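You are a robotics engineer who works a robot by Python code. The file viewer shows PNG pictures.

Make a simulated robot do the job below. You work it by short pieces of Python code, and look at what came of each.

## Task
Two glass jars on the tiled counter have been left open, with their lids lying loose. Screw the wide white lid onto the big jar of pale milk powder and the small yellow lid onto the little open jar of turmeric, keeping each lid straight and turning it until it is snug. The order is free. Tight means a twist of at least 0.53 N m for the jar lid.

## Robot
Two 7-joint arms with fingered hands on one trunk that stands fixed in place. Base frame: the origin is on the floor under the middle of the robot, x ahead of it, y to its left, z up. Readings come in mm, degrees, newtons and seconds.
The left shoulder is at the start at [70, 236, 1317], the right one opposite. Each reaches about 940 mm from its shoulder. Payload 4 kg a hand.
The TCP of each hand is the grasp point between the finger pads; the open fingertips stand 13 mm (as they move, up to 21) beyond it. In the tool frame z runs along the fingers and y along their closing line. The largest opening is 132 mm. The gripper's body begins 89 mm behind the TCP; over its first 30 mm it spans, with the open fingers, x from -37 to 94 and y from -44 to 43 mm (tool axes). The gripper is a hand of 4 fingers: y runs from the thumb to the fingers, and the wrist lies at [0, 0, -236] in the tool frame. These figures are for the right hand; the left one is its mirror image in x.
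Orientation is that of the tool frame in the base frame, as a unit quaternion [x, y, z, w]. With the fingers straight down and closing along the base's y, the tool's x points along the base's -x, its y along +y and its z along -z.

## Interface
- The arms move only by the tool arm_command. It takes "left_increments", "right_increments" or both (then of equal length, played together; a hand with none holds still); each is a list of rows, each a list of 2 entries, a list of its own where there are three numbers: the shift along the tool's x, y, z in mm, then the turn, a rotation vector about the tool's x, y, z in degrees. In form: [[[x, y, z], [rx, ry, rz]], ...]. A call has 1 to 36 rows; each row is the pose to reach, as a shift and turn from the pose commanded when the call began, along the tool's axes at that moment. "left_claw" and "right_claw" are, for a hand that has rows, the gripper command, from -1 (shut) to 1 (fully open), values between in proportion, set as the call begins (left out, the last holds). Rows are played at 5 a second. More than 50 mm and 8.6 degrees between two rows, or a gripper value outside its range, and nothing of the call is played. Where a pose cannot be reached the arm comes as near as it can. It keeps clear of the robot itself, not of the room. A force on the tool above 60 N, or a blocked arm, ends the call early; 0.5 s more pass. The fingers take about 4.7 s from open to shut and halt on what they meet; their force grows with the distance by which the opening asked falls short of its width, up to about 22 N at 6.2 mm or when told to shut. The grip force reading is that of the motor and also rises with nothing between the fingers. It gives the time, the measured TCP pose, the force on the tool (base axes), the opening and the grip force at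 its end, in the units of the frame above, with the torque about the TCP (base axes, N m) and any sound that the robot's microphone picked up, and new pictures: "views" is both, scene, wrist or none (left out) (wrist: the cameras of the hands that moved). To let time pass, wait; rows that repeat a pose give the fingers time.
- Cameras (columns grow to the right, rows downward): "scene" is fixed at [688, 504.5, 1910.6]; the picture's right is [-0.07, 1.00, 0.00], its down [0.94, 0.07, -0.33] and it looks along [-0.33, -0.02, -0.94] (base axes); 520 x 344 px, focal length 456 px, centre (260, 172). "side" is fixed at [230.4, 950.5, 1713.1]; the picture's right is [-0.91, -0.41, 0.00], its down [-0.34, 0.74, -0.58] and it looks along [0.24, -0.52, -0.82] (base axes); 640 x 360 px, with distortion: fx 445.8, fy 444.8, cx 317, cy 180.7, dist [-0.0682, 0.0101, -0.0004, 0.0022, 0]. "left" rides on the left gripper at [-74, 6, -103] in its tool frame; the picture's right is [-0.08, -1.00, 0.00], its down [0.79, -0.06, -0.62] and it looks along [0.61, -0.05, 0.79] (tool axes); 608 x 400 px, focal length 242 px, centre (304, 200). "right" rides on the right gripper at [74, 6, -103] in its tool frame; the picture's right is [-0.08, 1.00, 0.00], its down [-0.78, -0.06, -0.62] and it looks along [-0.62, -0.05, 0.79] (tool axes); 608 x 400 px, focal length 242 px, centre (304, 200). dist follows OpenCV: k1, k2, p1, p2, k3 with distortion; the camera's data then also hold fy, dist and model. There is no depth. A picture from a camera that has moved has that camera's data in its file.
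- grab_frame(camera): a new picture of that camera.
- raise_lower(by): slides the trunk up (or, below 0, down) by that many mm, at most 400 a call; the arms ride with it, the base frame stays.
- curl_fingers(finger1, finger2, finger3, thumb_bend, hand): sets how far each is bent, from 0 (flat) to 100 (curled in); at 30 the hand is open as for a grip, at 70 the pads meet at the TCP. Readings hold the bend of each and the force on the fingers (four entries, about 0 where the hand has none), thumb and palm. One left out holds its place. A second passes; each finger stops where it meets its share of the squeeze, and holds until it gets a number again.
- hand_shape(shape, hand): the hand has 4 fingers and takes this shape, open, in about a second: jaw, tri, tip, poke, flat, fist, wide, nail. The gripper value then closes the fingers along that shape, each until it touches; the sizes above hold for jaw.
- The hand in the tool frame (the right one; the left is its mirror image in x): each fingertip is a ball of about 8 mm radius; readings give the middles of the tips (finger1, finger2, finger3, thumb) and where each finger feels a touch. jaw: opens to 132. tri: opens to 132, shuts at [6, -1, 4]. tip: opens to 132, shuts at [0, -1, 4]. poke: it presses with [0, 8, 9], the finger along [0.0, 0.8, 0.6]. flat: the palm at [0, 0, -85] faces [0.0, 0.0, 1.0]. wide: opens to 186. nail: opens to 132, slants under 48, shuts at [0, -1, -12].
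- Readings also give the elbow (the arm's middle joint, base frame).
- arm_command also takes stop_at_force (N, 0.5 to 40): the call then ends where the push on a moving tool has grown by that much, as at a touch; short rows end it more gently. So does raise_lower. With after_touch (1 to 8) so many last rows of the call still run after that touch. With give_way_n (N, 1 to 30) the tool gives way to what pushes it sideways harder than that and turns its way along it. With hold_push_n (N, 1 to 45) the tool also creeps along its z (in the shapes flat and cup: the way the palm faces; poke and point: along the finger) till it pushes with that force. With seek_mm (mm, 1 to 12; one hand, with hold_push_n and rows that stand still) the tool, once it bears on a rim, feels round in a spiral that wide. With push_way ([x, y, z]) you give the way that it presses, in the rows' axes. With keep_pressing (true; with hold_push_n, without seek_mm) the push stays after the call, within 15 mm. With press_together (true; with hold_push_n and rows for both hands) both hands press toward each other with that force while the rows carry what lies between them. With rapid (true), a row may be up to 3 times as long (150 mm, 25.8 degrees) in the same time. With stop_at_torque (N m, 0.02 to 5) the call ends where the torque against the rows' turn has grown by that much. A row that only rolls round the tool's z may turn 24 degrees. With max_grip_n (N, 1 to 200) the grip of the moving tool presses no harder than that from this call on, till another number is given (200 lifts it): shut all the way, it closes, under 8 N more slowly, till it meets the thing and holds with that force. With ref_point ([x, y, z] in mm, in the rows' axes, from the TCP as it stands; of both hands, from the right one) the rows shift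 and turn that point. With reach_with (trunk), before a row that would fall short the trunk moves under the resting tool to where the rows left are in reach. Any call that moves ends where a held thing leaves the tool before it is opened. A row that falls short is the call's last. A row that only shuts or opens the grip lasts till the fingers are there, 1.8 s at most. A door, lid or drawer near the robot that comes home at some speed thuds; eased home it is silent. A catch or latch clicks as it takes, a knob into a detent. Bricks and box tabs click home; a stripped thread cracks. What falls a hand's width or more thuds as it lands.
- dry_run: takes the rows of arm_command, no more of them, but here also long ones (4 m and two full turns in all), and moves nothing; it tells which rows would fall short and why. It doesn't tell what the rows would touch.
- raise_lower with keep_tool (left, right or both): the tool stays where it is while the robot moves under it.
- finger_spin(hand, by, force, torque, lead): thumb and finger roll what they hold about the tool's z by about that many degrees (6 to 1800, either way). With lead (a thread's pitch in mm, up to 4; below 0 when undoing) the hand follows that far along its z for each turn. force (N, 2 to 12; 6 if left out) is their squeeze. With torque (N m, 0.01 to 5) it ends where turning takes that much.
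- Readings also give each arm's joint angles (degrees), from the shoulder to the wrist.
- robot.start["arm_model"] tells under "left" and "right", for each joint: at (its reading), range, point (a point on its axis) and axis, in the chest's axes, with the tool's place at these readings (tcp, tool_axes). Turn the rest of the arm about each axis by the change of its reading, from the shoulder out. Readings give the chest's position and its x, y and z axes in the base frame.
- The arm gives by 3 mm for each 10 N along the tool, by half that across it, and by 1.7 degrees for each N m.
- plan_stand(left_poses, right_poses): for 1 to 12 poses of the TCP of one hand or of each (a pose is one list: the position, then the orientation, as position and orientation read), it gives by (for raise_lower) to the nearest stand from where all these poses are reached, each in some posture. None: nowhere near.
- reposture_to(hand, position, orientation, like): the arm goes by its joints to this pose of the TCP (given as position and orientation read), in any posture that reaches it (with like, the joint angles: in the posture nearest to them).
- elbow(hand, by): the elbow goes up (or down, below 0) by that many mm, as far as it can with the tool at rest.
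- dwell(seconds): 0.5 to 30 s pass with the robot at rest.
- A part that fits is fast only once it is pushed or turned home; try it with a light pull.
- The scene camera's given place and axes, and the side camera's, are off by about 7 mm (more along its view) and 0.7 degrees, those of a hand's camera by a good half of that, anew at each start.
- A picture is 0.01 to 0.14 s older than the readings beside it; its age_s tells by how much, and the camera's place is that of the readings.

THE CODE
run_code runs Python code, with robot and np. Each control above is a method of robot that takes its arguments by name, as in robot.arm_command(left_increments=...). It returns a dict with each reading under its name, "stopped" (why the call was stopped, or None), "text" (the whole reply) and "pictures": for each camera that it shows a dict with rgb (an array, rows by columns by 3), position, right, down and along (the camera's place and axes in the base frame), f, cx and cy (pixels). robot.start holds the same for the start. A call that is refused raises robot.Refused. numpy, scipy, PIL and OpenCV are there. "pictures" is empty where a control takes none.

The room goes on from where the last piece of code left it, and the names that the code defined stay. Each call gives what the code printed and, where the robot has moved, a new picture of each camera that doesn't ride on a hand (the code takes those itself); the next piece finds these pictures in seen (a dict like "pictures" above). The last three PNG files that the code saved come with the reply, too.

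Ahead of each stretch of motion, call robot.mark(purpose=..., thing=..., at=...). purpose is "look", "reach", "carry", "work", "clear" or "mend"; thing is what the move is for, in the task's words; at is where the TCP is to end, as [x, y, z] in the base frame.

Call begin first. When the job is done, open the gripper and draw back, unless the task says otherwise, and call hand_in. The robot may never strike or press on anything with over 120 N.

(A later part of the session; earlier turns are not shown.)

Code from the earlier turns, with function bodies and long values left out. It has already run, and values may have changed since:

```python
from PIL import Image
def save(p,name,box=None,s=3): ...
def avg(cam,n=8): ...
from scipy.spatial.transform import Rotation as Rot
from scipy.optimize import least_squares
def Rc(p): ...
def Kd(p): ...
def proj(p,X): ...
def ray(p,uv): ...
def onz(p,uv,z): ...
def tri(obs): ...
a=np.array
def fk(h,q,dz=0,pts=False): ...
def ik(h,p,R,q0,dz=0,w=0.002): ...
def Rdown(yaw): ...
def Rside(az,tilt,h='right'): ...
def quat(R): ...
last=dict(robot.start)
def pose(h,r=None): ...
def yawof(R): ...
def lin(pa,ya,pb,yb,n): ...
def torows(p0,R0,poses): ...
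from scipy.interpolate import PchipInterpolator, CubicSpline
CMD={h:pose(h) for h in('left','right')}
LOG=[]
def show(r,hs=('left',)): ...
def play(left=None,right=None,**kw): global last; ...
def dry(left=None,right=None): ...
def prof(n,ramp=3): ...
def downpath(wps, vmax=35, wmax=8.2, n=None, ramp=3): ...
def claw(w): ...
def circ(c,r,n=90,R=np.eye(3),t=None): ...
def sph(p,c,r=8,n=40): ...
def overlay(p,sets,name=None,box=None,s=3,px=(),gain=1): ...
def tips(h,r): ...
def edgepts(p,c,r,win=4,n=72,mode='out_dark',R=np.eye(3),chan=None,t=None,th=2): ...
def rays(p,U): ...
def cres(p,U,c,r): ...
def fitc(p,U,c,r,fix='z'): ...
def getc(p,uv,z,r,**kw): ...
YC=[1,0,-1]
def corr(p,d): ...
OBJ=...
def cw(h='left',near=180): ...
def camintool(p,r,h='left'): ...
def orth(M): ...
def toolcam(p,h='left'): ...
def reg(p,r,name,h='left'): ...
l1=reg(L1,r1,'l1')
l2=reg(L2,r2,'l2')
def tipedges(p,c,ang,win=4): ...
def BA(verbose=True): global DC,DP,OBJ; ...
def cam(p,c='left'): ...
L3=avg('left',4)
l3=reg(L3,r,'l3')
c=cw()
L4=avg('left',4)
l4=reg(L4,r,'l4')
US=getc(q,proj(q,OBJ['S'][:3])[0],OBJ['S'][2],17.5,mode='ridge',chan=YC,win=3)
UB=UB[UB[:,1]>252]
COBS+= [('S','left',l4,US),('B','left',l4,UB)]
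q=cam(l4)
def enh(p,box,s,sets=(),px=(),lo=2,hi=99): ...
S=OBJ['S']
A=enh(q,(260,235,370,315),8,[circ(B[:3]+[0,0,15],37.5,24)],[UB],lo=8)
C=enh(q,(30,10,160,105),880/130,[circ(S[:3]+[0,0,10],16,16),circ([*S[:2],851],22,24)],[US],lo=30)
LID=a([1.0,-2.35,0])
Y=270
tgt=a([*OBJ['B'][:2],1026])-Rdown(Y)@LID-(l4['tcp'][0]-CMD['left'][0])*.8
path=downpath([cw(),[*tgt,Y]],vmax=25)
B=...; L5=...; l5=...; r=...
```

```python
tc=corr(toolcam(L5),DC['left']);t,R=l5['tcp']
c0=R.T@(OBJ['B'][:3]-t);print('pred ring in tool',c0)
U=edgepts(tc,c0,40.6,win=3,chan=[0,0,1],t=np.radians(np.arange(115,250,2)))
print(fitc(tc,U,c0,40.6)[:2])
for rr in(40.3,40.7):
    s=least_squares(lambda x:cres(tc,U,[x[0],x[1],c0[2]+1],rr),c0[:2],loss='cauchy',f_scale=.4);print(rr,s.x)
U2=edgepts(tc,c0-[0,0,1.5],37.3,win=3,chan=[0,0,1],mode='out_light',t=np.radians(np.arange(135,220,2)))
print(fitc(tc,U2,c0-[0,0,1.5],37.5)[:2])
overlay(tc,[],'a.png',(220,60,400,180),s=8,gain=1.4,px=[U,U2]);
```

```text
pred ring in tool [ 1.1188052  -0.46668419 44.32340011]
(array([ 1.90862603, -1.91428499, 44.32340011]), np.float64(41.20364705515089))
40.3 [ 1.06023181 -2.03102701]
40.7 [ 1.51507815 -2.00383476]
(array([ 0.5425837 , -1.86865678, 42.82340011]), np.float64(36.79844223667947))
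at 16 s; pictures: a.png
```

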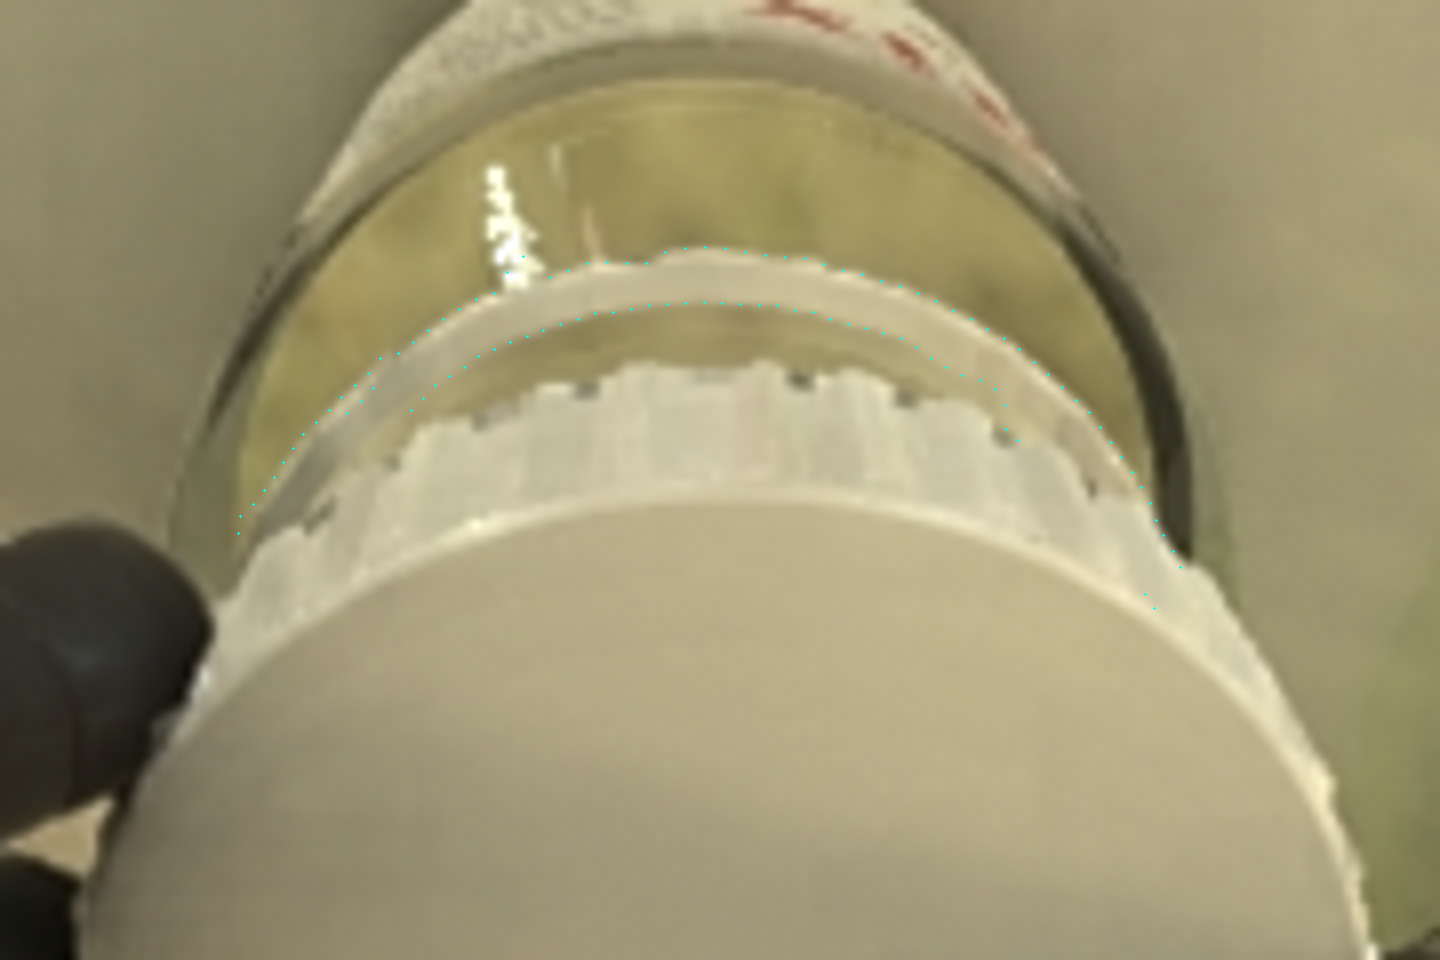

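```python
p,R=CMD['left']
path=[(p+R@a([.3,.5,z]),R) for z in(4,8,11,14,16,18,20,22,24,26,28)]
r=play(left=path,stop_at_force=4);show(r);r6=r
print(r['text'])
L6=avg('left',4);l6=reg(L6,r,'l6');SD6=avg('side',4)
overlay(L6,[],'a.png',(180,30,440,270),s=4,gain=1.4);save(SD6,'b.png',(150,170,320,340),5)
```

```text
t 18.2 stopped: stopped in row 11 (left hand): the force on the tool changed by as much as was asked; the commanded pose now lies on the row's line, as far along as the tool got chest [4.8, 2.6, 1316.5] {}
left [ 516.3  730.2 1002.1] yaw -90.2 z [ 0.0014 -0.0042 -1.    ] cmd [ 516.3  730.2 1002.1] F [-0.9, -0.9, 1.1] M [0.0, -0.08, 0.0] w 70.8 g 22.1
   q [111.0, 42.8, 145.0, 43.7, 38.1, 56.4, 162.7] ff [8.9, 7.2, 8.2, 0.0, 23.4, 0.1] bend [52.0, 48.0, 51.0, 47.0] tips [[-23.0, 38.5, 4.3], [0.1, 44.9, 4.7], [22.7, 39.0, 4.3], [-0.6, -49.7, 3.7]]
t: 18.2
left_position: [516.3, 730.2, 1002.1]
left_orientation: [0.708, 0.706, -0.001, 0.002]
left_wrist_force: [-0.9, -0.9, 1.1]
left_moment: [0.0, -0.08, 0.0]
left_grip_width: 70.8
left_grasp_force: 22.1
left_shape: jaw
left_bend: [52.0, 48.0, 51.0, 47.0]
left_finger forces: [8.9, 7.2, 8.2, 0.0, 23.4, 0.1]
left_fingertips: [[-23.0, 38.5, 4.3], [0.1, 44.9, 4.7], [22.7, 39.0, 4.3], [-0.6, -49.7, 3.7]]
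left_touch: [[-19.2, 33.9, 4.9], [-1.0, 40.6, 5.1], [20.2, 33.6, 5.5], [1.6, -43.6, 3.0]]
left_joint angles: [111.0, 42.8, 145.0, 43.7, 38.1, 56.4, 162.7]
left_elbow: [305.5, 485.3, 1381.0]
right_position: [484.9, 6.1, 1136.6]
right_orientation: [0.0, 1.0, -0.001, 0.0]
right_wrist_force: [0.2, 0.2, -0.2]
right_moment: [-0.01, 0.02, -0.02]
right_grip_width: 132.1
right_grasp_force: 0.0
right_shape: jaw
right_bend: [30.0, 30.0, 30.0, 30.0]
right_finger forces: [0.0, 0.1, 0.1, 0.0, 0.0, 0.0]
right_fingertips: [[23.7, 73.6, 4.4], [0.1, 73.8, 5.0], [-22.4, 73.8, 4.8], [0.4, -75.0, 3.4]]
right_joint angles: [115.2, 10.5, -98.2, 96.5, -83.7, 24.1, 85.5]
right_elbow: [387.0, -271.0, 1461.6]
left joints allow a turn about the tool's z of: [360.0, -10.0]
trunk travel left (down, up): [-797.0, 143.0]
chest position: [4.8, 2.6, 1316.5]
chest axes: [[1.0, 0.0, -0.0035], [0.0, 1.0, -0.0019], [0.0035, 0.0019, 1.0]]
stopped in row 11 (left hand): the force on the tool changed by as much as was asked; the commanded pose now lies on the row's line, as far along as the tool got
at 18 s; pictures: scene, side, a.png, b.png
```

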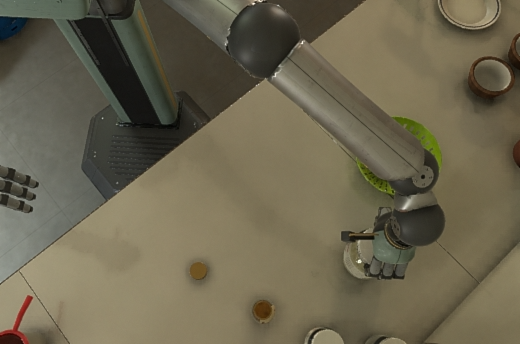

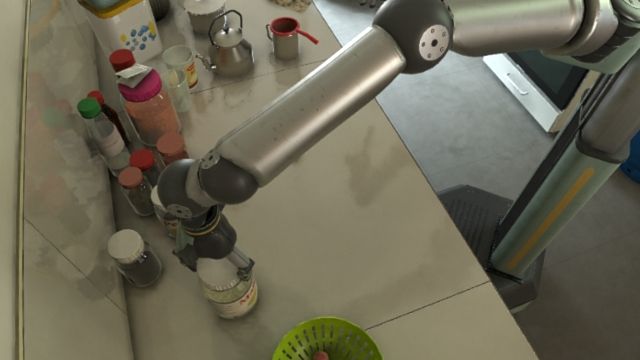

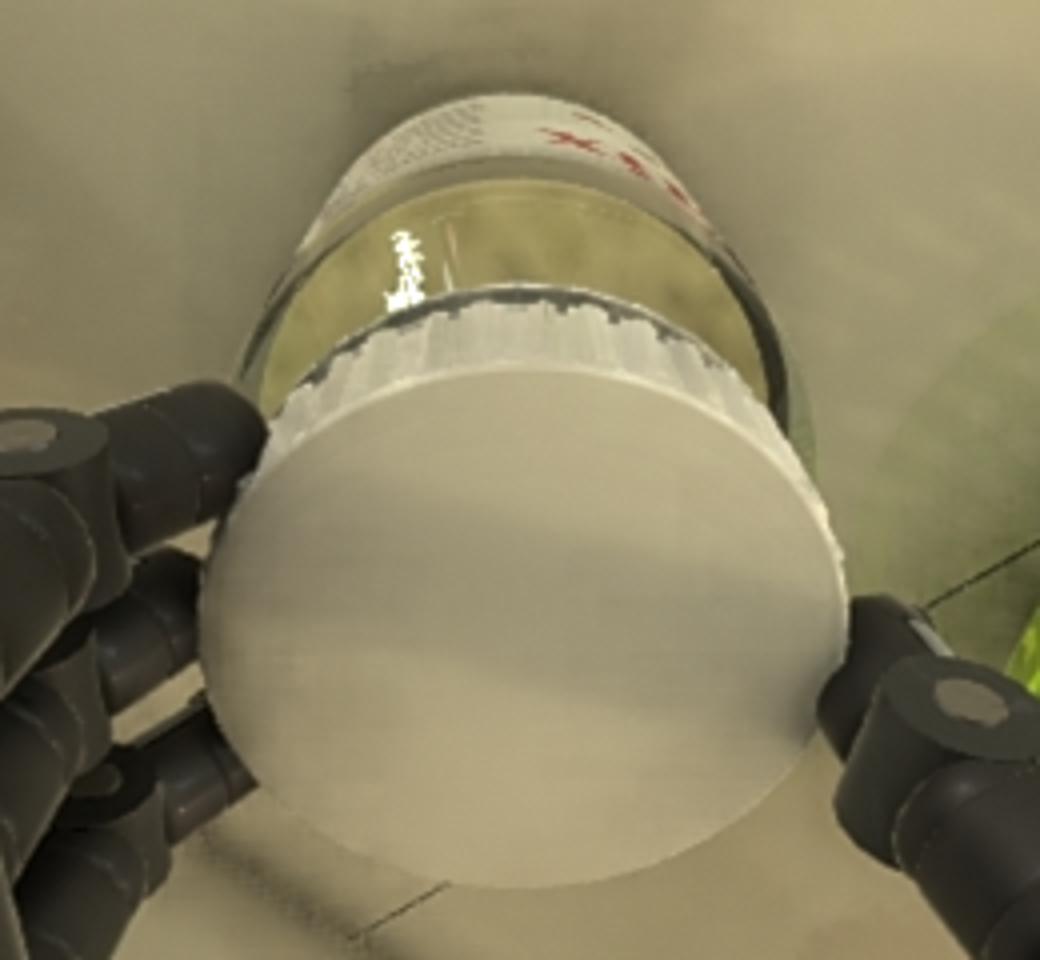

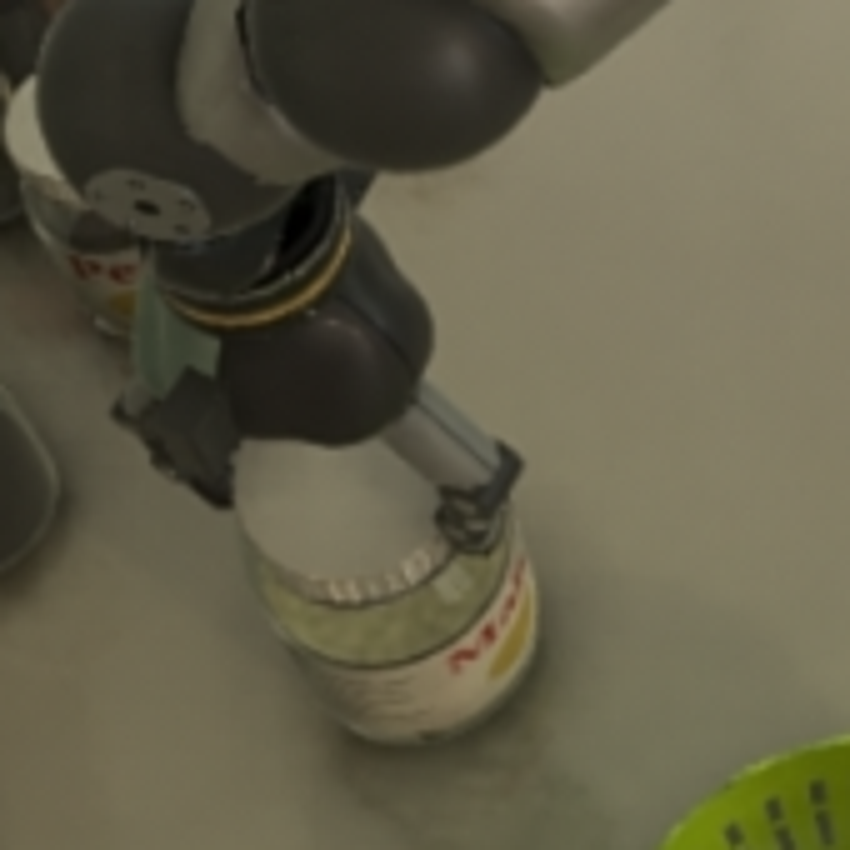

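```python
def twist(angles,ref,**kw):
    global last
    r=robot.arm_command(left_increments=[[[0,0,0],[0,0,float(x)]] for x in angles],ref_point=[float(x) for x in ref],**kw)
    last=r;LOG.append(r);CMD['left']=pose('left',r);return r
def extra(r):
    known=set(robot.start)|{'left_touch','right_touch'}
    print({k:v for k,v in r.items() if k not in known})
robot.mark(purpose='work',thing='wide white lid: screw it onto the big jar',at=[513,730,998])
r=twist(np.cumsum([4]+[8.5]*35),LID,hold_push_n=8,stop_at_torque=0.25);show(r);extra(r);r7=r
L7=avg('left',4);l7=reg(L7,r,'l7');SD7=avg('side',4)
overlay(L7,[],'a.png',(180,30,440,270),s=4,gain=1.4);save(SD7,'b.png',(150,170,320,340),5)
```

```text
t 26.7 stopped: None chest [3.4, 1.3, 1318.9] {}
left [516.  734.3 998.7] yaw -31.0 z [-0.0003  0.0063 -1.    ] cmd [516.  734.3 998.7] F [-0.4, 0.1, 6.7] M [0.08, 0.01, 0.21] w 70.1 g 22.1
   q [98.6, 48.0, 146.3, 23.5, 59.7, 58.3, -116.5] ff [8.6, 7.9, 9.9, 0.1, 23.6, 0.0] bend [52.0, 48.0, 52.0, 47.0] tips [[-23.0, 38.5, 4.3], [0.1, 44.9, 4.7], [22.7, 39.0, 4.3], [-0.6, -49.7, 3.7]]
{"left joints allow a turn about the tool's z of": [50.0, -310.0]}
at 27 s; pictures: scene, side, a.png, b.png
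```

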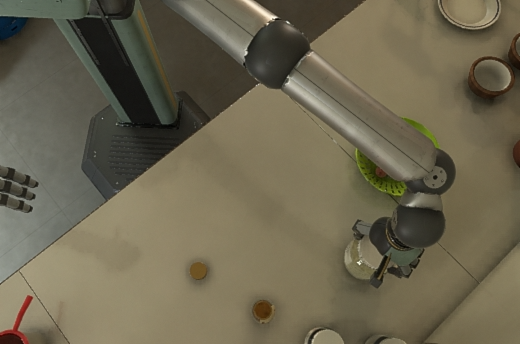

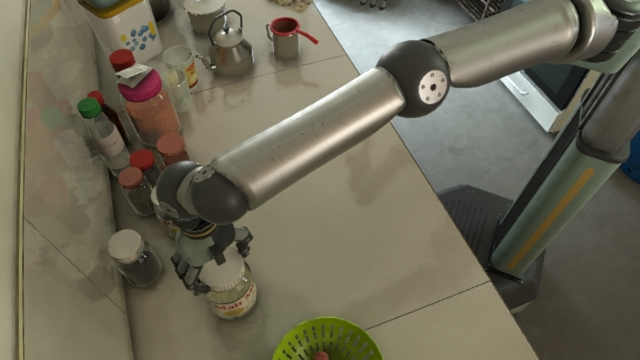

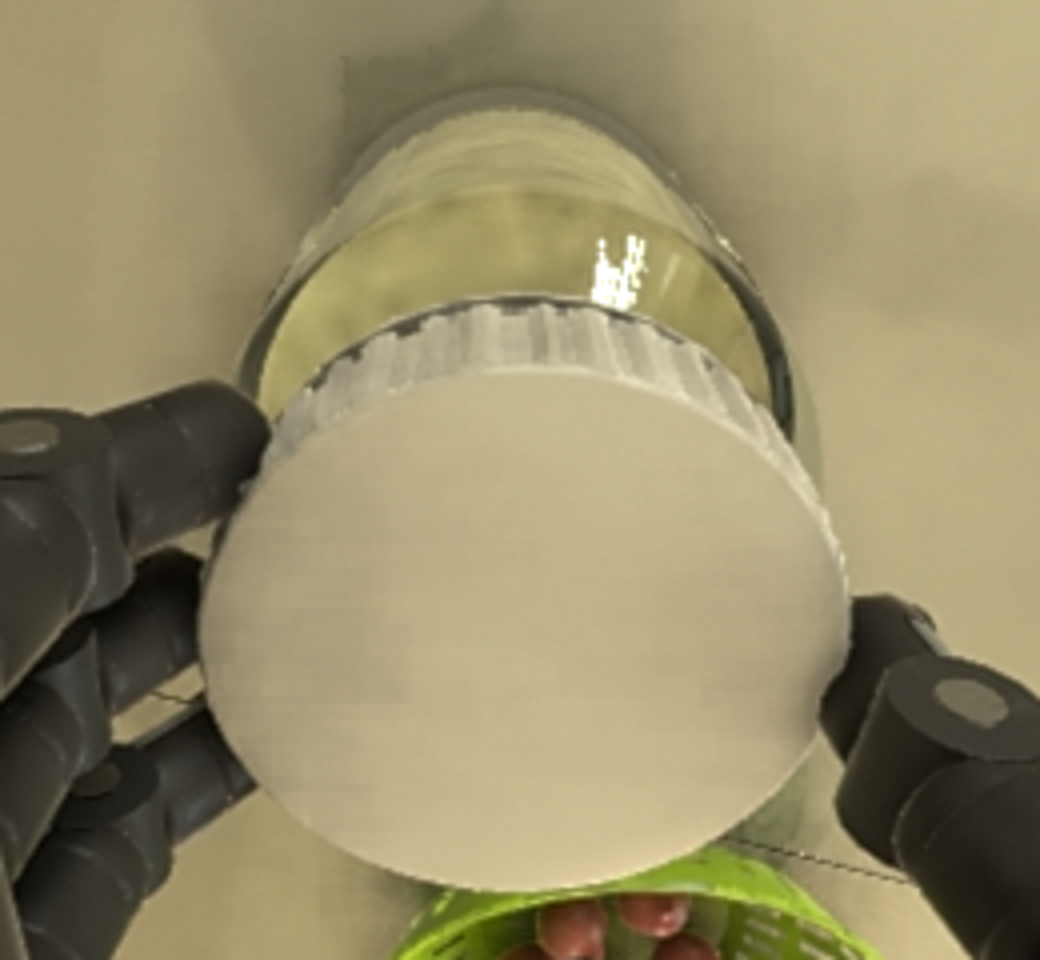

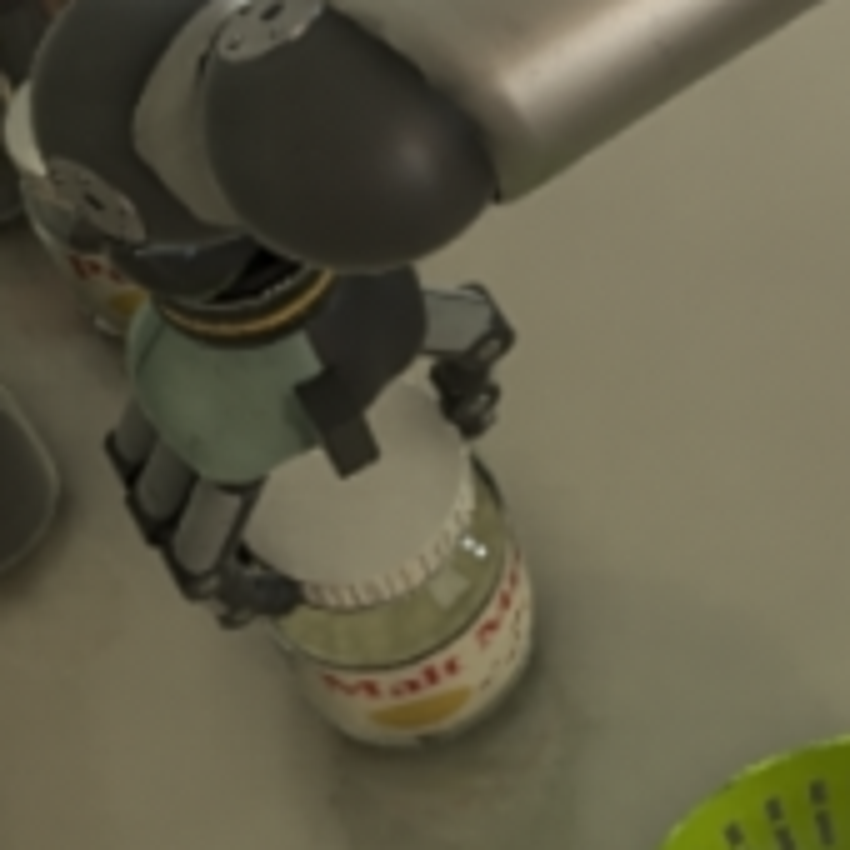

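```python
c=cw(near=0)
robot.mark(purpose='carry',thing='big jar of milk powder to the right hand, to be held',at=[440,380,998])
path=[(a(c[:3])+d,Rdown(c[3]+y)) for d,y in(([0,0,4],0),([0,-1,10],1),([-1,-4,17],3),([-2,-8,22],5))]
print(dry(left=path))
r=play(left=path);show(r);extra(r);r8=r
L8=avg('left',2);SD8=avg('side',2)
overlay(L8,[],'a.png',(180,30,440,270),s=4,gain=1.4);save(SD8,'b.png',(150,170,320,340),5)
```

```text
every row is in reach
left fingertips at the last pose, as now bent (base frame): [[550.0, 749.0, 1012.0], [533.0, 765.0, 1012.0], [510.0, 770.0, 1012.0], [491.0, 681.0, 1015.0]]
t 28.0 stopped: None chest [5.8, 4.6, 1318.6] {}
left [ 514.2  728.1 1016.8] yaw -26.6 z [ 0.0001 -0.0082 -1.    ] cmd [ 514.   726.3 1020.7] F [0.0, 0.3, -11.6] M [0.0, -0.05, -0.01] w 70.5 g 22.3
   q [107.4, 43.4, 137.8, 35.8, 57.5, 54.1, -116.7] ff [8.7, 7.3, 8.6, 0.0, 21.6, 0.0] bend [52.0, 48.0, 51.0, 47.0] tips [[-23.0, 38.5, 4.3], [0.1, 44.9, 4.7], [22.7, 39.0, 4.3], [-0.6, -49.7, 3.7]]
{"left joints allow a turn about the tool's z of": [70.0, -310.0]}
at 28 s; pictures: scene, side, a.png, b.png
```

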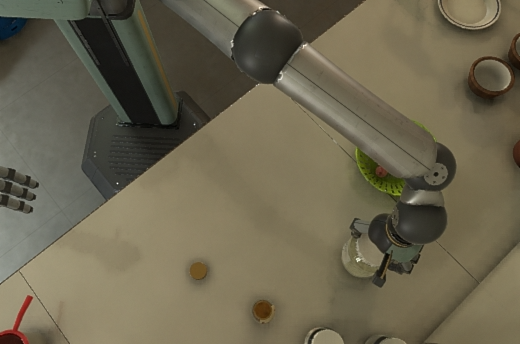

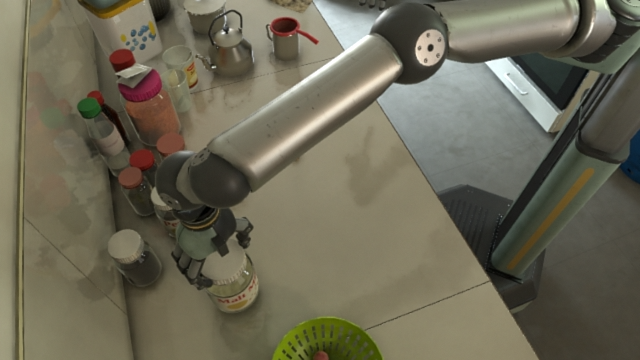

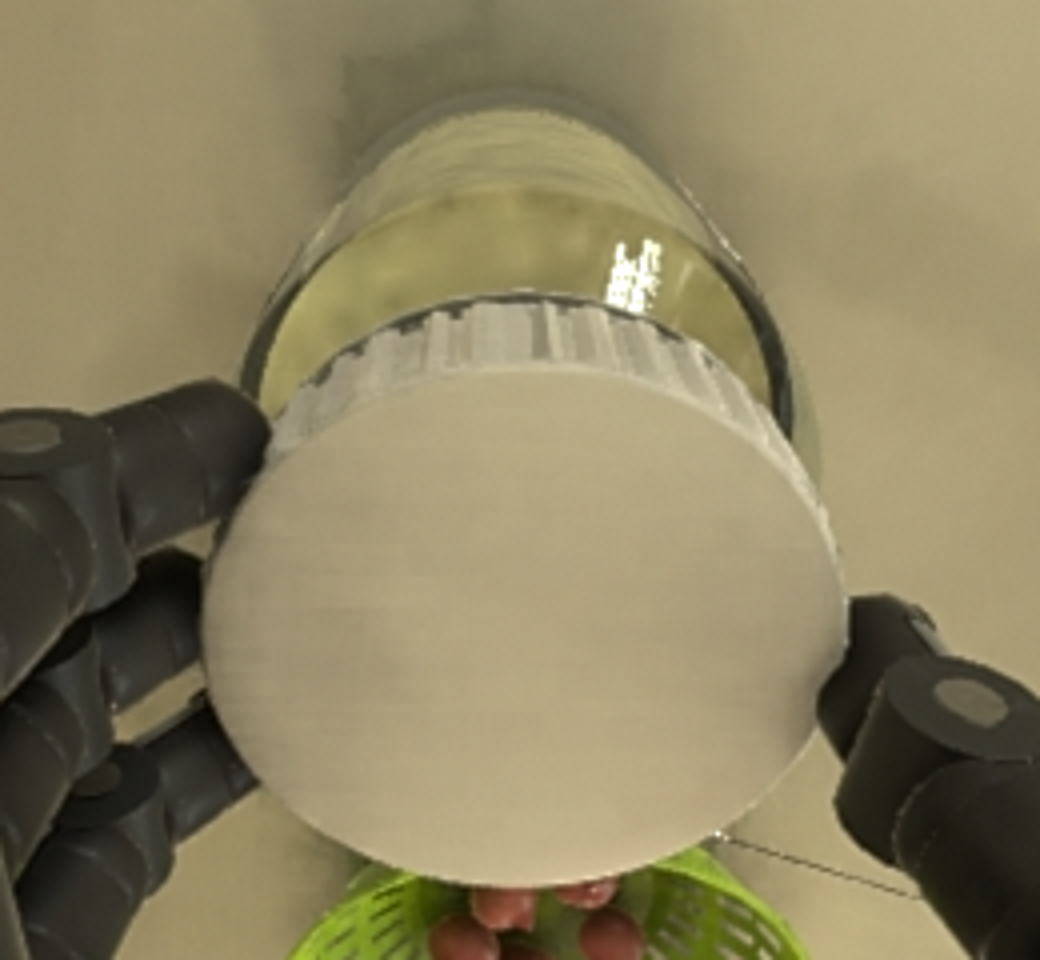

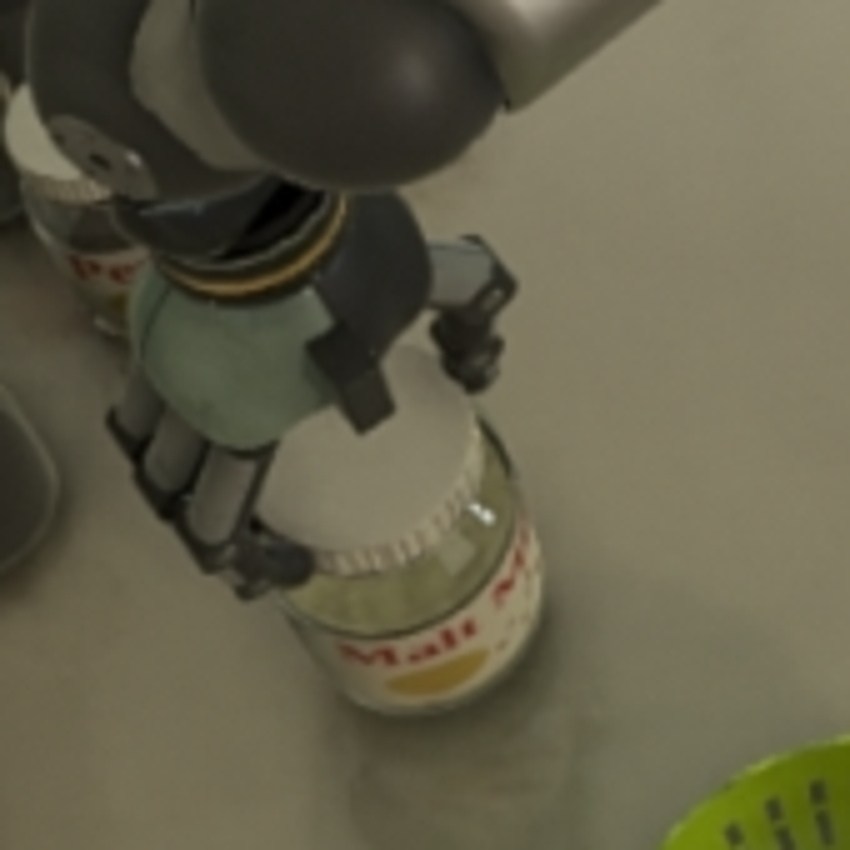

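```python
CMD['left']=pose('left');CMD['right']=pose('right')
H=a([440,380.])
RH=Rside(60,7);zh=RH[:,2]
PH=a([*H,912.])-3*zh+1*RH[:,1]
def rpath(P,us,Ra,Rb,n,urot=(0,.8)):
    f=PchipInterpolator(us,a(P));s=prof(n,3);rv=Rot.from_matrix(Rb@Ra.T).as_rotvec()
    def e(x):
        x=np.clip((x-urot[0])/(urot[1]-urot[0]),0,1);return x-np.sin(2*np.pi*x)/(2*np.pi)*.15
    return [(f(x),Rot.from_rotvec(rv*e(x)).as_matrix()@Ra) for x in s]
n=27
pr,Rr=CMD['right']
RP=rpath([pr,[430,130,1050],PH-110*zh+[0,0,10],PH-55*zh,PH],[0,.35,.68,.84,1],Rr,RH,n)
c=cw(near=0);hd=a([np.cos(np.radians(60)),np.sin(np.radians(60))])
f=PchipInterpolator([0,.35,.68,.84,1],a([c,[512,610,1022,18],[*(H+110*hd),1020,58],[*(H+55*hd),1015,75],[*H,1008,88]]))
LP=[(q[:3],Rdown(q[3])) for q in f(prof(n,3))]
def steps(h,P):
    Q=[CMD[h]]+P
    return max(np.linalg.norm(b[0]-a_[0]) for a_,b in zip(Q,Q[1:])),max(np.degrees(Rot.from_matrix(b[1]@a_[1].T).magnitude()) for a_,b in zip(Q,Q[1:]))
print(steps('left',LP),steps('right',RP))
print(dry(left=LP,right=RP))
HPTS=a([[x,y,z] for x in(-31,0,31) for y,z in((74,5),(80,-20),(70,-50),(40,-90),(0,-85))]+[[0,y,z] for y,z in((-76,4),(-82,-20),(-70,-50),(-40,-90))]+[[94,6,-100],[74,6,-90],[0,0,-236]])
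q=a(last['right_joint angles']);ql=a(last['left_joint angles'])
for (p,R),(pl,Rl) in zip(RP,LP):
    X=p+HPTS@R.T;q,e1,e2=ik('right',p,R,q,0,.02);ql,_,_=ik('left',pl,Rl,ql,0,.02)
    print(p.round(),'minz',X[:,2].min().round(),'maxx',X[:,0].max().round(),'to jar axis',np.linalg.norm(X[:,:2]-pl[:2],axis=1).min().round(),q.round(),fk('right',q,pts=True)[3].round(),ql.round())
```

```text
(np.float64(17.547405472544632), np.float64(5.181288614980612)) (np.float64(27.01815456465697), np.float64(7.81226592960616))
every row is in reach
left fingertips at the last pose, as now bent (base frame): [[402.0, 401.0, 1003.0], [394.0, 378.0, 1003.0], [399.0, 355.0, 1003.0], [488.0, 375.0, 1005.0]]
right fingertips at the last pose, as now bent (base frame): [[506.0, 345.0, 937.0], [504.0, 343.0, 914.0], [503.0, 340.0, 891.0], [375.0, 416.0, 914.0]]
[ 485.   11. 1134.] minz 1128.0 maxx 518.0 to jar axis 634.0 [114.  10. -98.  95. -83.  25.  86.] [ 388. -264. 1456.] [ 107.   44.  140.   35.   55.   56. -116.]
[ 480.   19. 1128.] minz 1120.0 maxx 518.0 to jar axis 619.0 [113.  11. -97.  95. -82.  24.  89.] [ 392. -270. 1447.] [ 108.   41.  137.   39.   55.   53. -113.]
[ 473.   32. 1120.] minz 1107.0 maxx 517.0 to jar axis 594.0 [110.  12. -95.  96. -79.  24.  94.] [ 396. -280. 1431.] [ 111.   38.  134.   46.   54.   50. -109.]
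[ 466.   45. 1110.] minz 1093.0 maxx 517.0 to jar axis 569.0 [107.  14. -94.  98. -77.  23. 100.] [ 400. -289. 1414.] [ 112.   34.  132.   51.   53.   47. -106.]
[ 460.   59. 1101.] minz 1080.0 maxx 516.0 to jar axis 544.0 [104.  16. -92.  99. -74.  21. 105.] [ 404. -300. 1395.] [ 114.   32.  131.   56.   51.   45. -102.]
[ 453.   73. 1091.] minz 1066.0 maxx 515.0 to jar axis 517.0 [100.  18. -90. 101. -70.  19. 110.] [ 406. -311. 1374.] [115.  29. 131.  61.  50.  44. -99.]
[ 447.   88. 1080.] minz 1052.0 maxx 514.0 to jar axis 491.0 [ 96.  19. -89. 103. -66.  16. 115.] [ 406. -321. 1351.] [117.  27. 130.  65.  48.  42. -95.]
[ 441.  103. 1070.] minz 1039.0 maxx 513.0 to jar axis 465.0 [ 91.  21. -88. 105. -62.  12. 120.] [ 405. -332. 1326.] [118.  24. 131.  69.  46.  41. -91.]
[ 435.  118. 1059.] minz 1026.0 maxx 512.0 to jar axis 440.0 [ 87.  23. -87. 107. -57.   8. 124.] [ 402. -342. 1299.] [119.  22. 131.  73.  44.  40. -88.]
[ 428.  134. 1047.] minz 1013.0 maxx 509.0 to jar axis 415.0 [ 82.  24. -86. 109. -52.   4. 128.] [ 397. -350. 1271.] [121.  20. 132.  76.  42.  39. -84.]
[ 422.  152. 1034.] minz 999.0 maxx 505.0 to jar axis 389.0 [ 76.  25. -86. 111. -47.  -2. 130.] [ 389. -355. 1240.] [122.  18. 133.  80.  41.  38. -79.]
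[ 415.  171. 1018.] minz 985.0 maxx 499.0 to jar axis 361.0 [ 70.  25. -86. 112. -40.  -7. 131.] [ 379. -356. 1208.] [123.  16. 134.  83.  39.  37. -75.]
[ 407.  190. 1002.] minz 970.0 maxx 492.0 to jar axis 333.0 [ 64.  25. -87. 112. -33. -12. 130.] [ 366. -353. 1174.] [124.  14. 135.  87.  37.  36. -71.]
[400. 211. 985.] minz 956.0 maxx 484.0 to jar axis 305.0 [ 58.  24. -88. 111. -25. -16. 128.] [ 350. -346. 1140.] [126.  12. 136.  90.  35.  35. -66.]
[394. 231. 969.] minz 943.0 maxx 476.0 to jar axis 277.0 [ 51.  22. -89. 109. -16. -19. 125.] [ 332. -336. 1108.] [127.  11. 137.  93.  33.  34. -61.]
[389. 250. 955.] minz 933.0 maxx 468.0 to jar axis 251.0 [ 46.  20. -90. 107.  -7. -20. 122.] [ 311. -322. 1080.] [128.   9. 139.  96.  32.  32. -57.]
[386. 267. 944.] minz 925.0 maxx 463.0 to jar axis 226.0 [ 40.  17. -90. 103.   1. -20. 119.] [ 291. -306. 1055.] [129.   8. 140.  99.  30.  31. -52.]
[385. 282. 936.] minz 918.0 maxx 459.0 to jar axis 205.0 [ 36.  14. -91. 100.   8. -19. 117.] [ 271. -289. 1036.] [130.   6. 142. 101.  29.  30. -48.]
[388. 295. 930.] minz 908.0 maxx 459.0 to jar axis 185.0 [ 32.  11. -90.  96.  14. -17. 116.] [ 253. -271. 1021.] [131.   5. 143. 104.  28.  29. -43.]
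[395. 307. 926.] minz 899.0 maxx 464.0 to jar axis 167.0 [ 28.   8. -90.  92.  19. -15. 116.] [ 236. -251. 1010.] [133.   5. 144. 106.  26.  28. -39.]
[404. 318. 922.] minz 891.0 maxx 472.0 to jar axis 150.0 [ 26.   4. -89.  87.  23. -12. 116.] [ 221. -230. 1002.] [134.   4. 145. 109.  25.  27. -35.]
[412. 330. 919.] minz 888.0 maxx 481.0 to jar axis 128.0 [ 26.   2. -88.  84.  22. -12. 117.] [ 224. -217. 1004.] [134.   3. 146. 112.  24.  25. -31.]
[419. 341. 917.] minz 885.0 maxx 487.0 to jar axis 107.0 [ 27.  -0. -88.  81.  21. -11. 118.] [ 226. -204. 1006.] [135.   1. 146. 114.  24.  24. -27.]
[426. 353. 915.] minz 883.0 maxx 494.0 to jar axis 90.0 [ 27.  -2. -88.  77.  21. -10. 118.] [ 228. -190. 1009.] [135.  -1. 146. 116.  25.  22. -23.]
[433. 365. 913.] minz 882.0 maxx 501.0 to jar axis 78.0 [ 27.  -5. -87.  74.  20.  -9. 119.] [ 230. -177. 1012.] [135.  -3. 146. 118.  27.  21. -18.]
[437. 373. 913.] minz 881.0 maxx 506.0 to jar axis 75.0 [ 28.  -6. -87.  72.  20.  -8. 119.] [ 231. -167. 1014.] [135.  -4. 146. 119.  27.  20. -16.]
[439. 377. 912.] minz 881.0 maxx 508.0 to jar axis 75.0 [ 28.  -7. -87.  70.  20.  -8. 120.] [ 232. -163. 1016.] [135.  -5. 146. 120.  28.  19. -14.]
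at 28 s; pictures: scene, side
```

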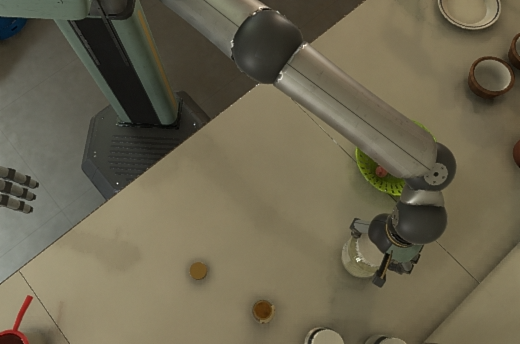

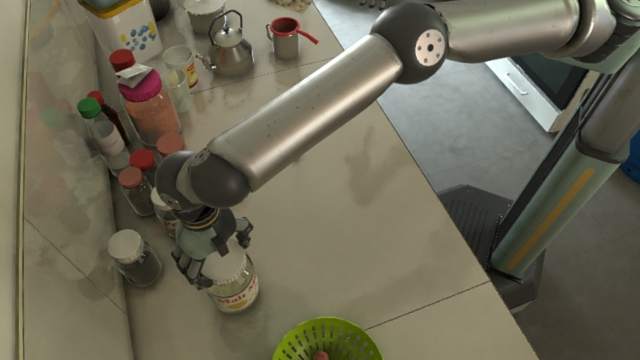

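```python
r=play(left=LP,right=RP);show(r,('left','right'));extra(r);r9=r
L9=avg('left',2);R9=avg('right',2)
save(L9,'a.png',s=2);save(R9,'b.png',s=2)
t,R=pose('left');tr,Rr=pose('right');jc=t+R@(LID+[0,0,90]);print('jar axis in right tool',Rr.T@(jc-tr))
```

```text
t 34.8 stopped: None chest [4.8, 2.2, 1318.5] {}
left [ 437.9  375.7 1005.8] yaw 87.9 z [-0.0042  0.0015 -1.    ] cmd [ 440.  380. 1008.] F [0.4, 0.2, -10.1] M [0.0, 0.0, -0.01] w 70.4 g 22.0
   q [128.3, -14.1, 137.1, 121.0, 41.7, 15.8, -10.0] ff [9.0, 7.4, 9.5, 0.0, 22.7, 0.1] bend [52.0, 48.0, 51.0, 47.0] tips [[-23.0, 38.5, 4.3], [0.1, 44.9, 4.7], [22.7, 39.0, 4.3], [-0.6, -49.7, 3.7]]
right [437.8 375.4 915.2] yaw -120.1 z [ 0.4963  0.8596 -0.1213] cmd [439.4 376.9 912.4] F [0.0, -0.3, -0.2] M [-0.02, -0.01, -0.02] w 132.1 g 0.1
   q [29.6, -6.1, -90.1, 71.8, 22.4, -9.3, 121.9] ff [0.1, 0.0, 0.0, 0.0, 0.0, 0.1] bend [30.0, 30.0, 30.0, 30.0] tips [[23.7, 73.6, 4.4], [0.1, 73.8, 5.0], [-22.4, 73.8, 4.8], [0.4, -75.0, 3.4]]
{"left joints allow a turn about the tool's z of": [120.0, -180.0], "right joints allow a turn about the tool's z of": [20.0, -160.0]}
jar axis in right tool [0.64332662 2.08461944 0.37715716]
at 35 s; pictures: scene, side, a.png, b.png
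```

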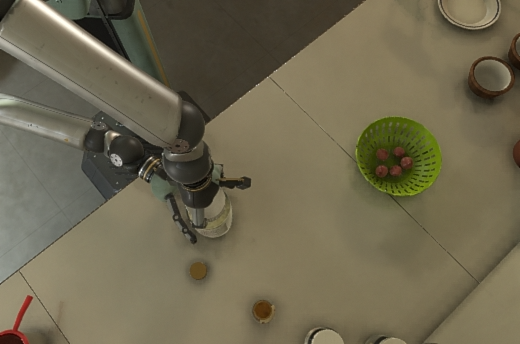

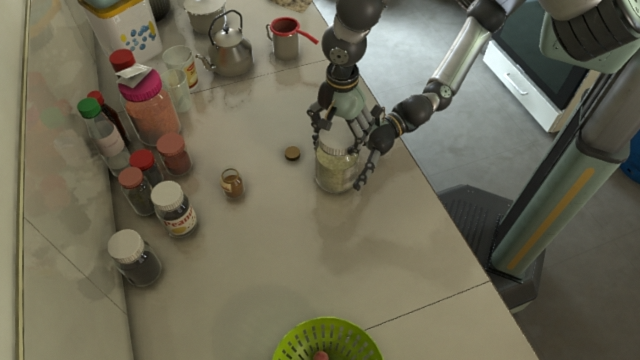

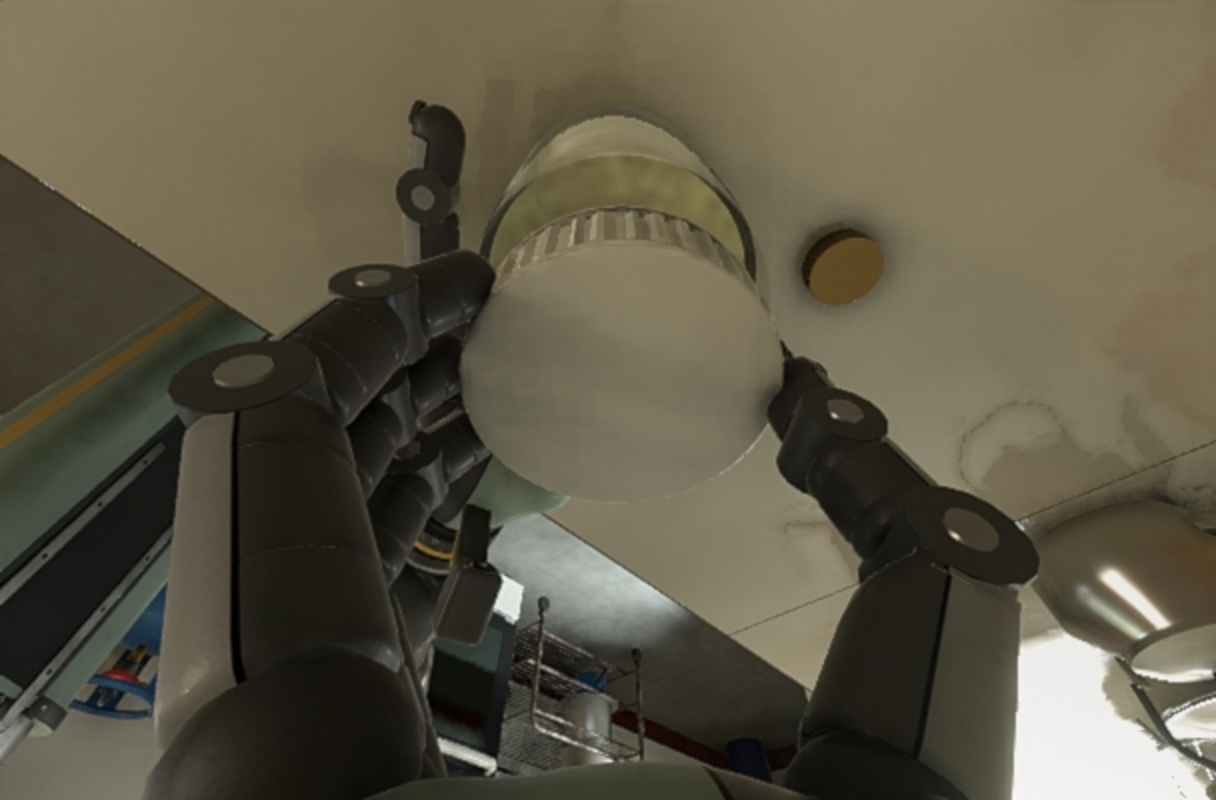

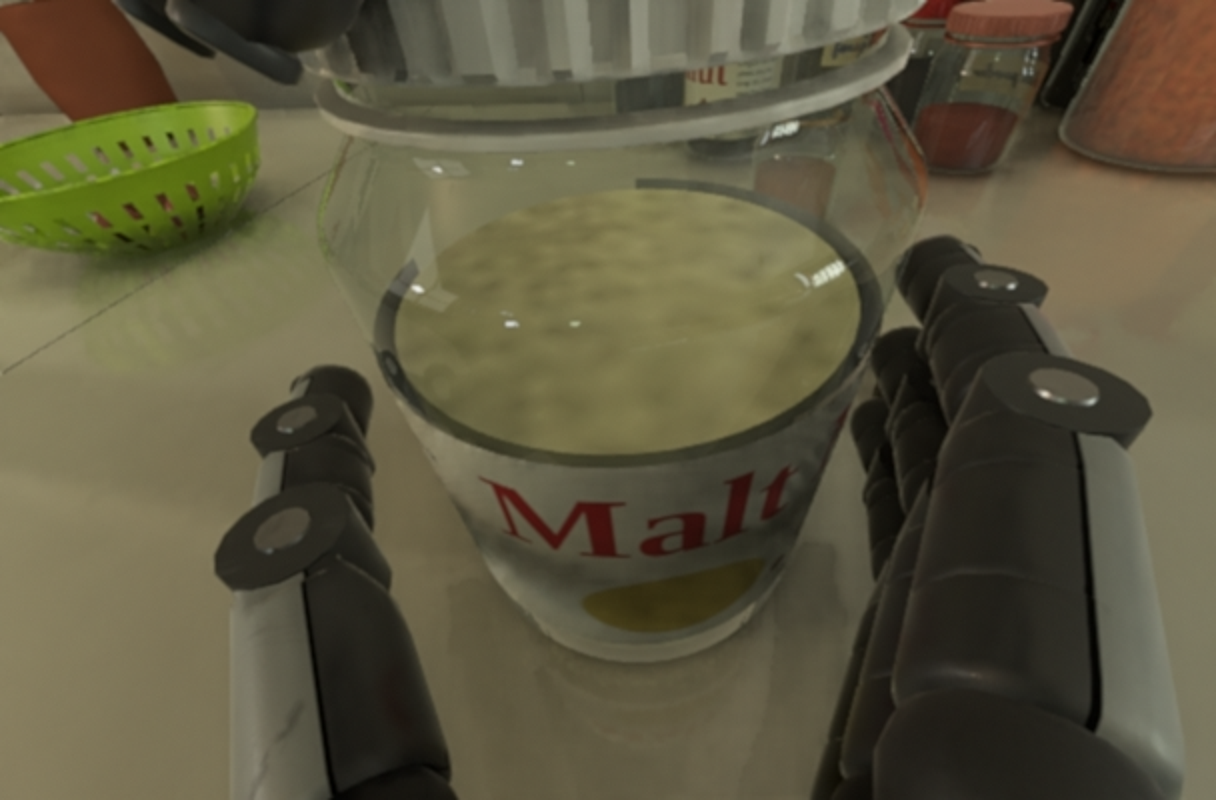

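```python
p,R=CMD['left'];d=-3.2*RH[:,1]+2.5*zh;d[2]=0
path=[(p+d*min(1,z/6)-[0,0,z],R) for z in(3,6,8,10,11.5,13,14.5)]
r=play(left=path,stop_at_force=9);show(r)
robot.mark(purpose='reach',thing='big jar of milk powder: hold its body with the right hand',at=PH.tolist())
r=play(right=[CMD['right']],right_claw=-1);show(r,('left','right'));extra(r);print(r.get('right_touch'));r10=r
R10=avg('right',2);save(R10,'a.png',s=2)
```

```text
t 36.7 stopped: stopped in row 6 (left hand): the force on the tool changed by as much as was asked; the commanded pose now lies on the row's line, as far along as the tool got chest [4.6, 2.2, 1318.4] {}
left [ 437.6  381.5 1000.5] yaw 87.9 z [-0.0042  0.0043 -1.    ] cmd [ 437.6  381.5 1000.5] F [-0.3, 0.2, -8.1] M [0.0, 0.03, 0.0] w 70.4 g 22.7
   q [127.2, -13.3, 136.8, 120.6, 41.7, 15.1, -10.6] ff [9.3, 7.5, 9.7, 0.1, 22.7, 0.1] bend [52.0, 48.0, 51.0, 47.0] tips [[-23.0, 38.5, 4.3], [0.1, 44.9, 4.7], [22.7, 39.0, 4.3], [-0.6, -49.7, 3.7]]
t 39.3 stopped: None chest [4.5, 2.1, 1318.5] {}
left [ 437.6  381.  1000.6] yaw 87.9 z [-0.007   0.0044 -1.    ] cmd [ 437.6  381.5 1000.5] F [-1.2, 0.5, -8.0] M [0.05, 0.06, 0.03] w 70.5 g 22.1
   q [127.2, -13.4, 136.9, 120.6, 41.7, 15.1, -10.4] ff [9.4, 7.6, 10.0, 0.0, 22.5, 0.0] bend [52.0, 48.0, 51.0, 47.0] tips [[-23.0, 38.5, 4.3], [0.1, 44.9, 4.7], [22.7, 39.0, 4.3], [-0.6, -49.7, 3.7]]
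right [437.8 375.5 915.4] yaw -120.2 z [ 0.4984  0.8584 -0.1214] cmd [439.4 376.9 912.4] F [1.0, -1.7, -0.8] M [-0.02, 0.07, -0.03] w 90.0 g 22.0
   q [29.6, -6.2, -90.0, 71.7, 22.4, -9.3, 122.0] ff [7.4, 7.5, 6.9, 0.1, 20.6, 0.0] bend [43.0, 43.0, 43.0, 43.0] tips [[23.0, 52.2, 4.8], [-0.2, 52.6, 6.0], [-23.1, 52.6, 5.1], [-0.5, -57.0, 4.3]]
{'left_mean force': [-0.76, 0.48, -9.0], 'right_mean force': [0.2, -0.16, -0.12], "right joints allow a turn about the tool's z of": [20.0, -160.0]}
[[23.4, 47.1, 1.9], [0.2, 47.7, 6.0], [-23.0, 45.6, 6.8], [0.0, -50.3, 1.0]]
at 39 s; pictures: scene, side, a.png
```

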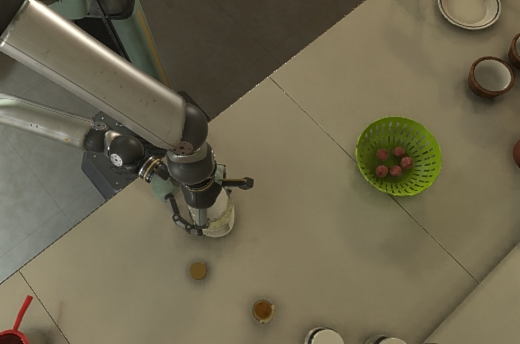

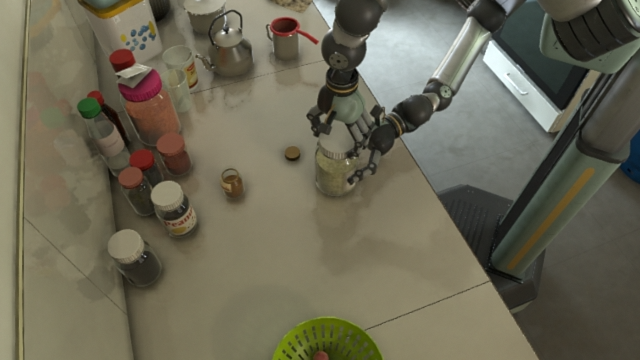

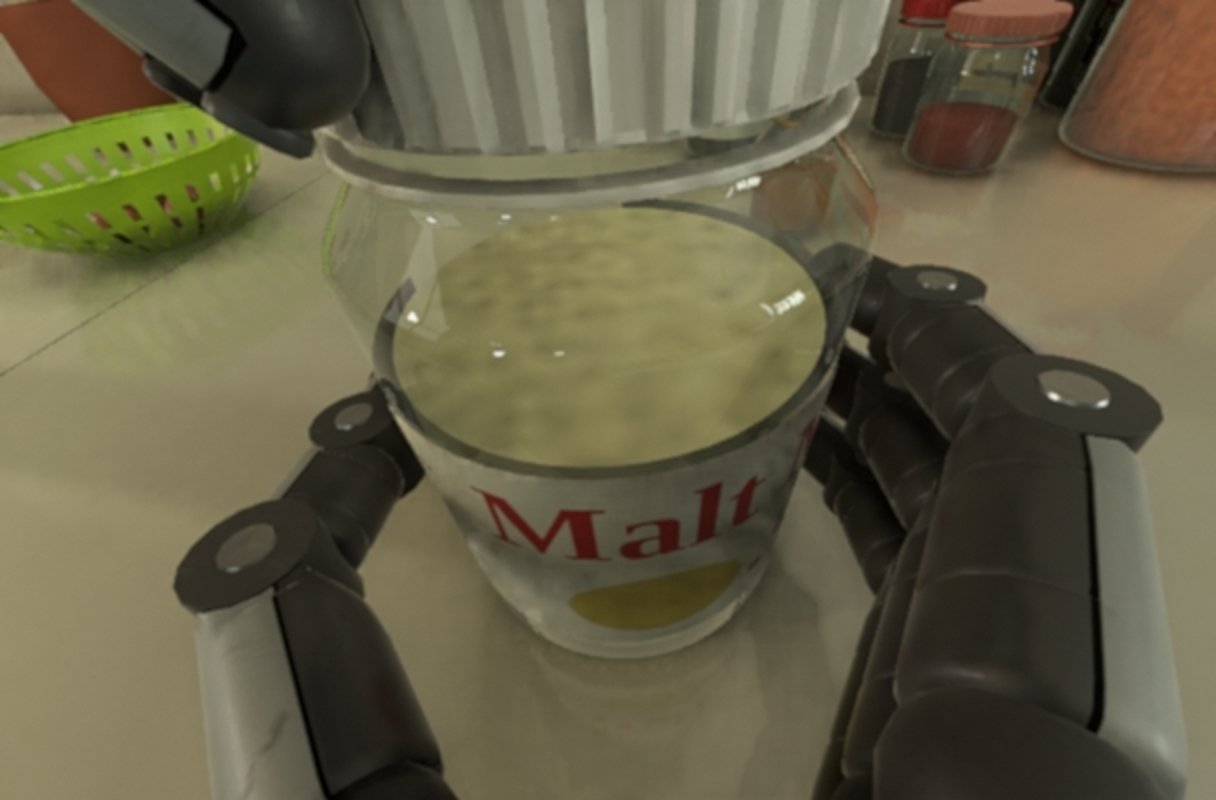

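```python
robot.mark(purpose='work',thing='wide white lid: turn it snug on the held jar',at=[438,381,998])
r=twist(np.arange(1,29)*3.,LID,hold_push_n=4,stop_at_torque=0.66);show(r,('left','right'));extra(r);r11=r
R11=avg('right',2);save(R11,'a.png',s=2);L11=avg('left',2);save(L11,'b.png',s=2)
```

```text
t 41.9 stopped: stopped in row 6 (left hand): the torque grew by the amount asked; the commanded pose is now the measured one chest [4.5, 2.3, 1318.5] {}
left [ 438.1  382.  1000.5] yaw 74.5 z [-0.0056  0.0008 -1.    ] cmd [ 438.1  382.  1000.5] F [0.7, -0.5, -9.8] M [0.03, -0.05, 0.29] w 70.5 g 21.6
   q [125.9, -14.3, 135.1, 120.2, 44.1, 14.8, -23.3] ff [8.4, 7.4, 10.3, 0.1, 23.9, 0.0] bend [52.0, 48.0, 51.0, 47.0] tips [[-23.0, 38.5, 4.3], [0.1, 44.9, 4.7], [22.7, 39.0, 4.3], [-0.6, -49.7, 3.7]]
right [437.9 376.4 915.5] yaw -121.9 z [ 0.5231  0.8432 -0.1238] cmd [439.4 376.9 912.4] F [-1.4, -1.2, 1.0] M [-0.03, -0.02, -0.31] w 88.3 g 21.7
   q [28.8, -6.8, -90.0, 71.6, 24.0, -10.4, 121.0] ff [6.9, 7.2, 7.2, 0.0, 21.6, 0.0] bend [43.0, 43.0, 44.0, 43.0] tips [[23.0, 52.2, 4.8], [0.5, 51.9, 5.4], [-22.0, 51.0, 5.1], [-0.5, -57.0, 4.3]]
{"left joints allow a turn about the tool's z of": [130.0, -200.0], 'stopped in row 6 (left hand)': 'the torque grew by the amount asked; the commanded pose is now the measured one'}
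at 42 s; pictures: scene, side, a.png, b.png
```

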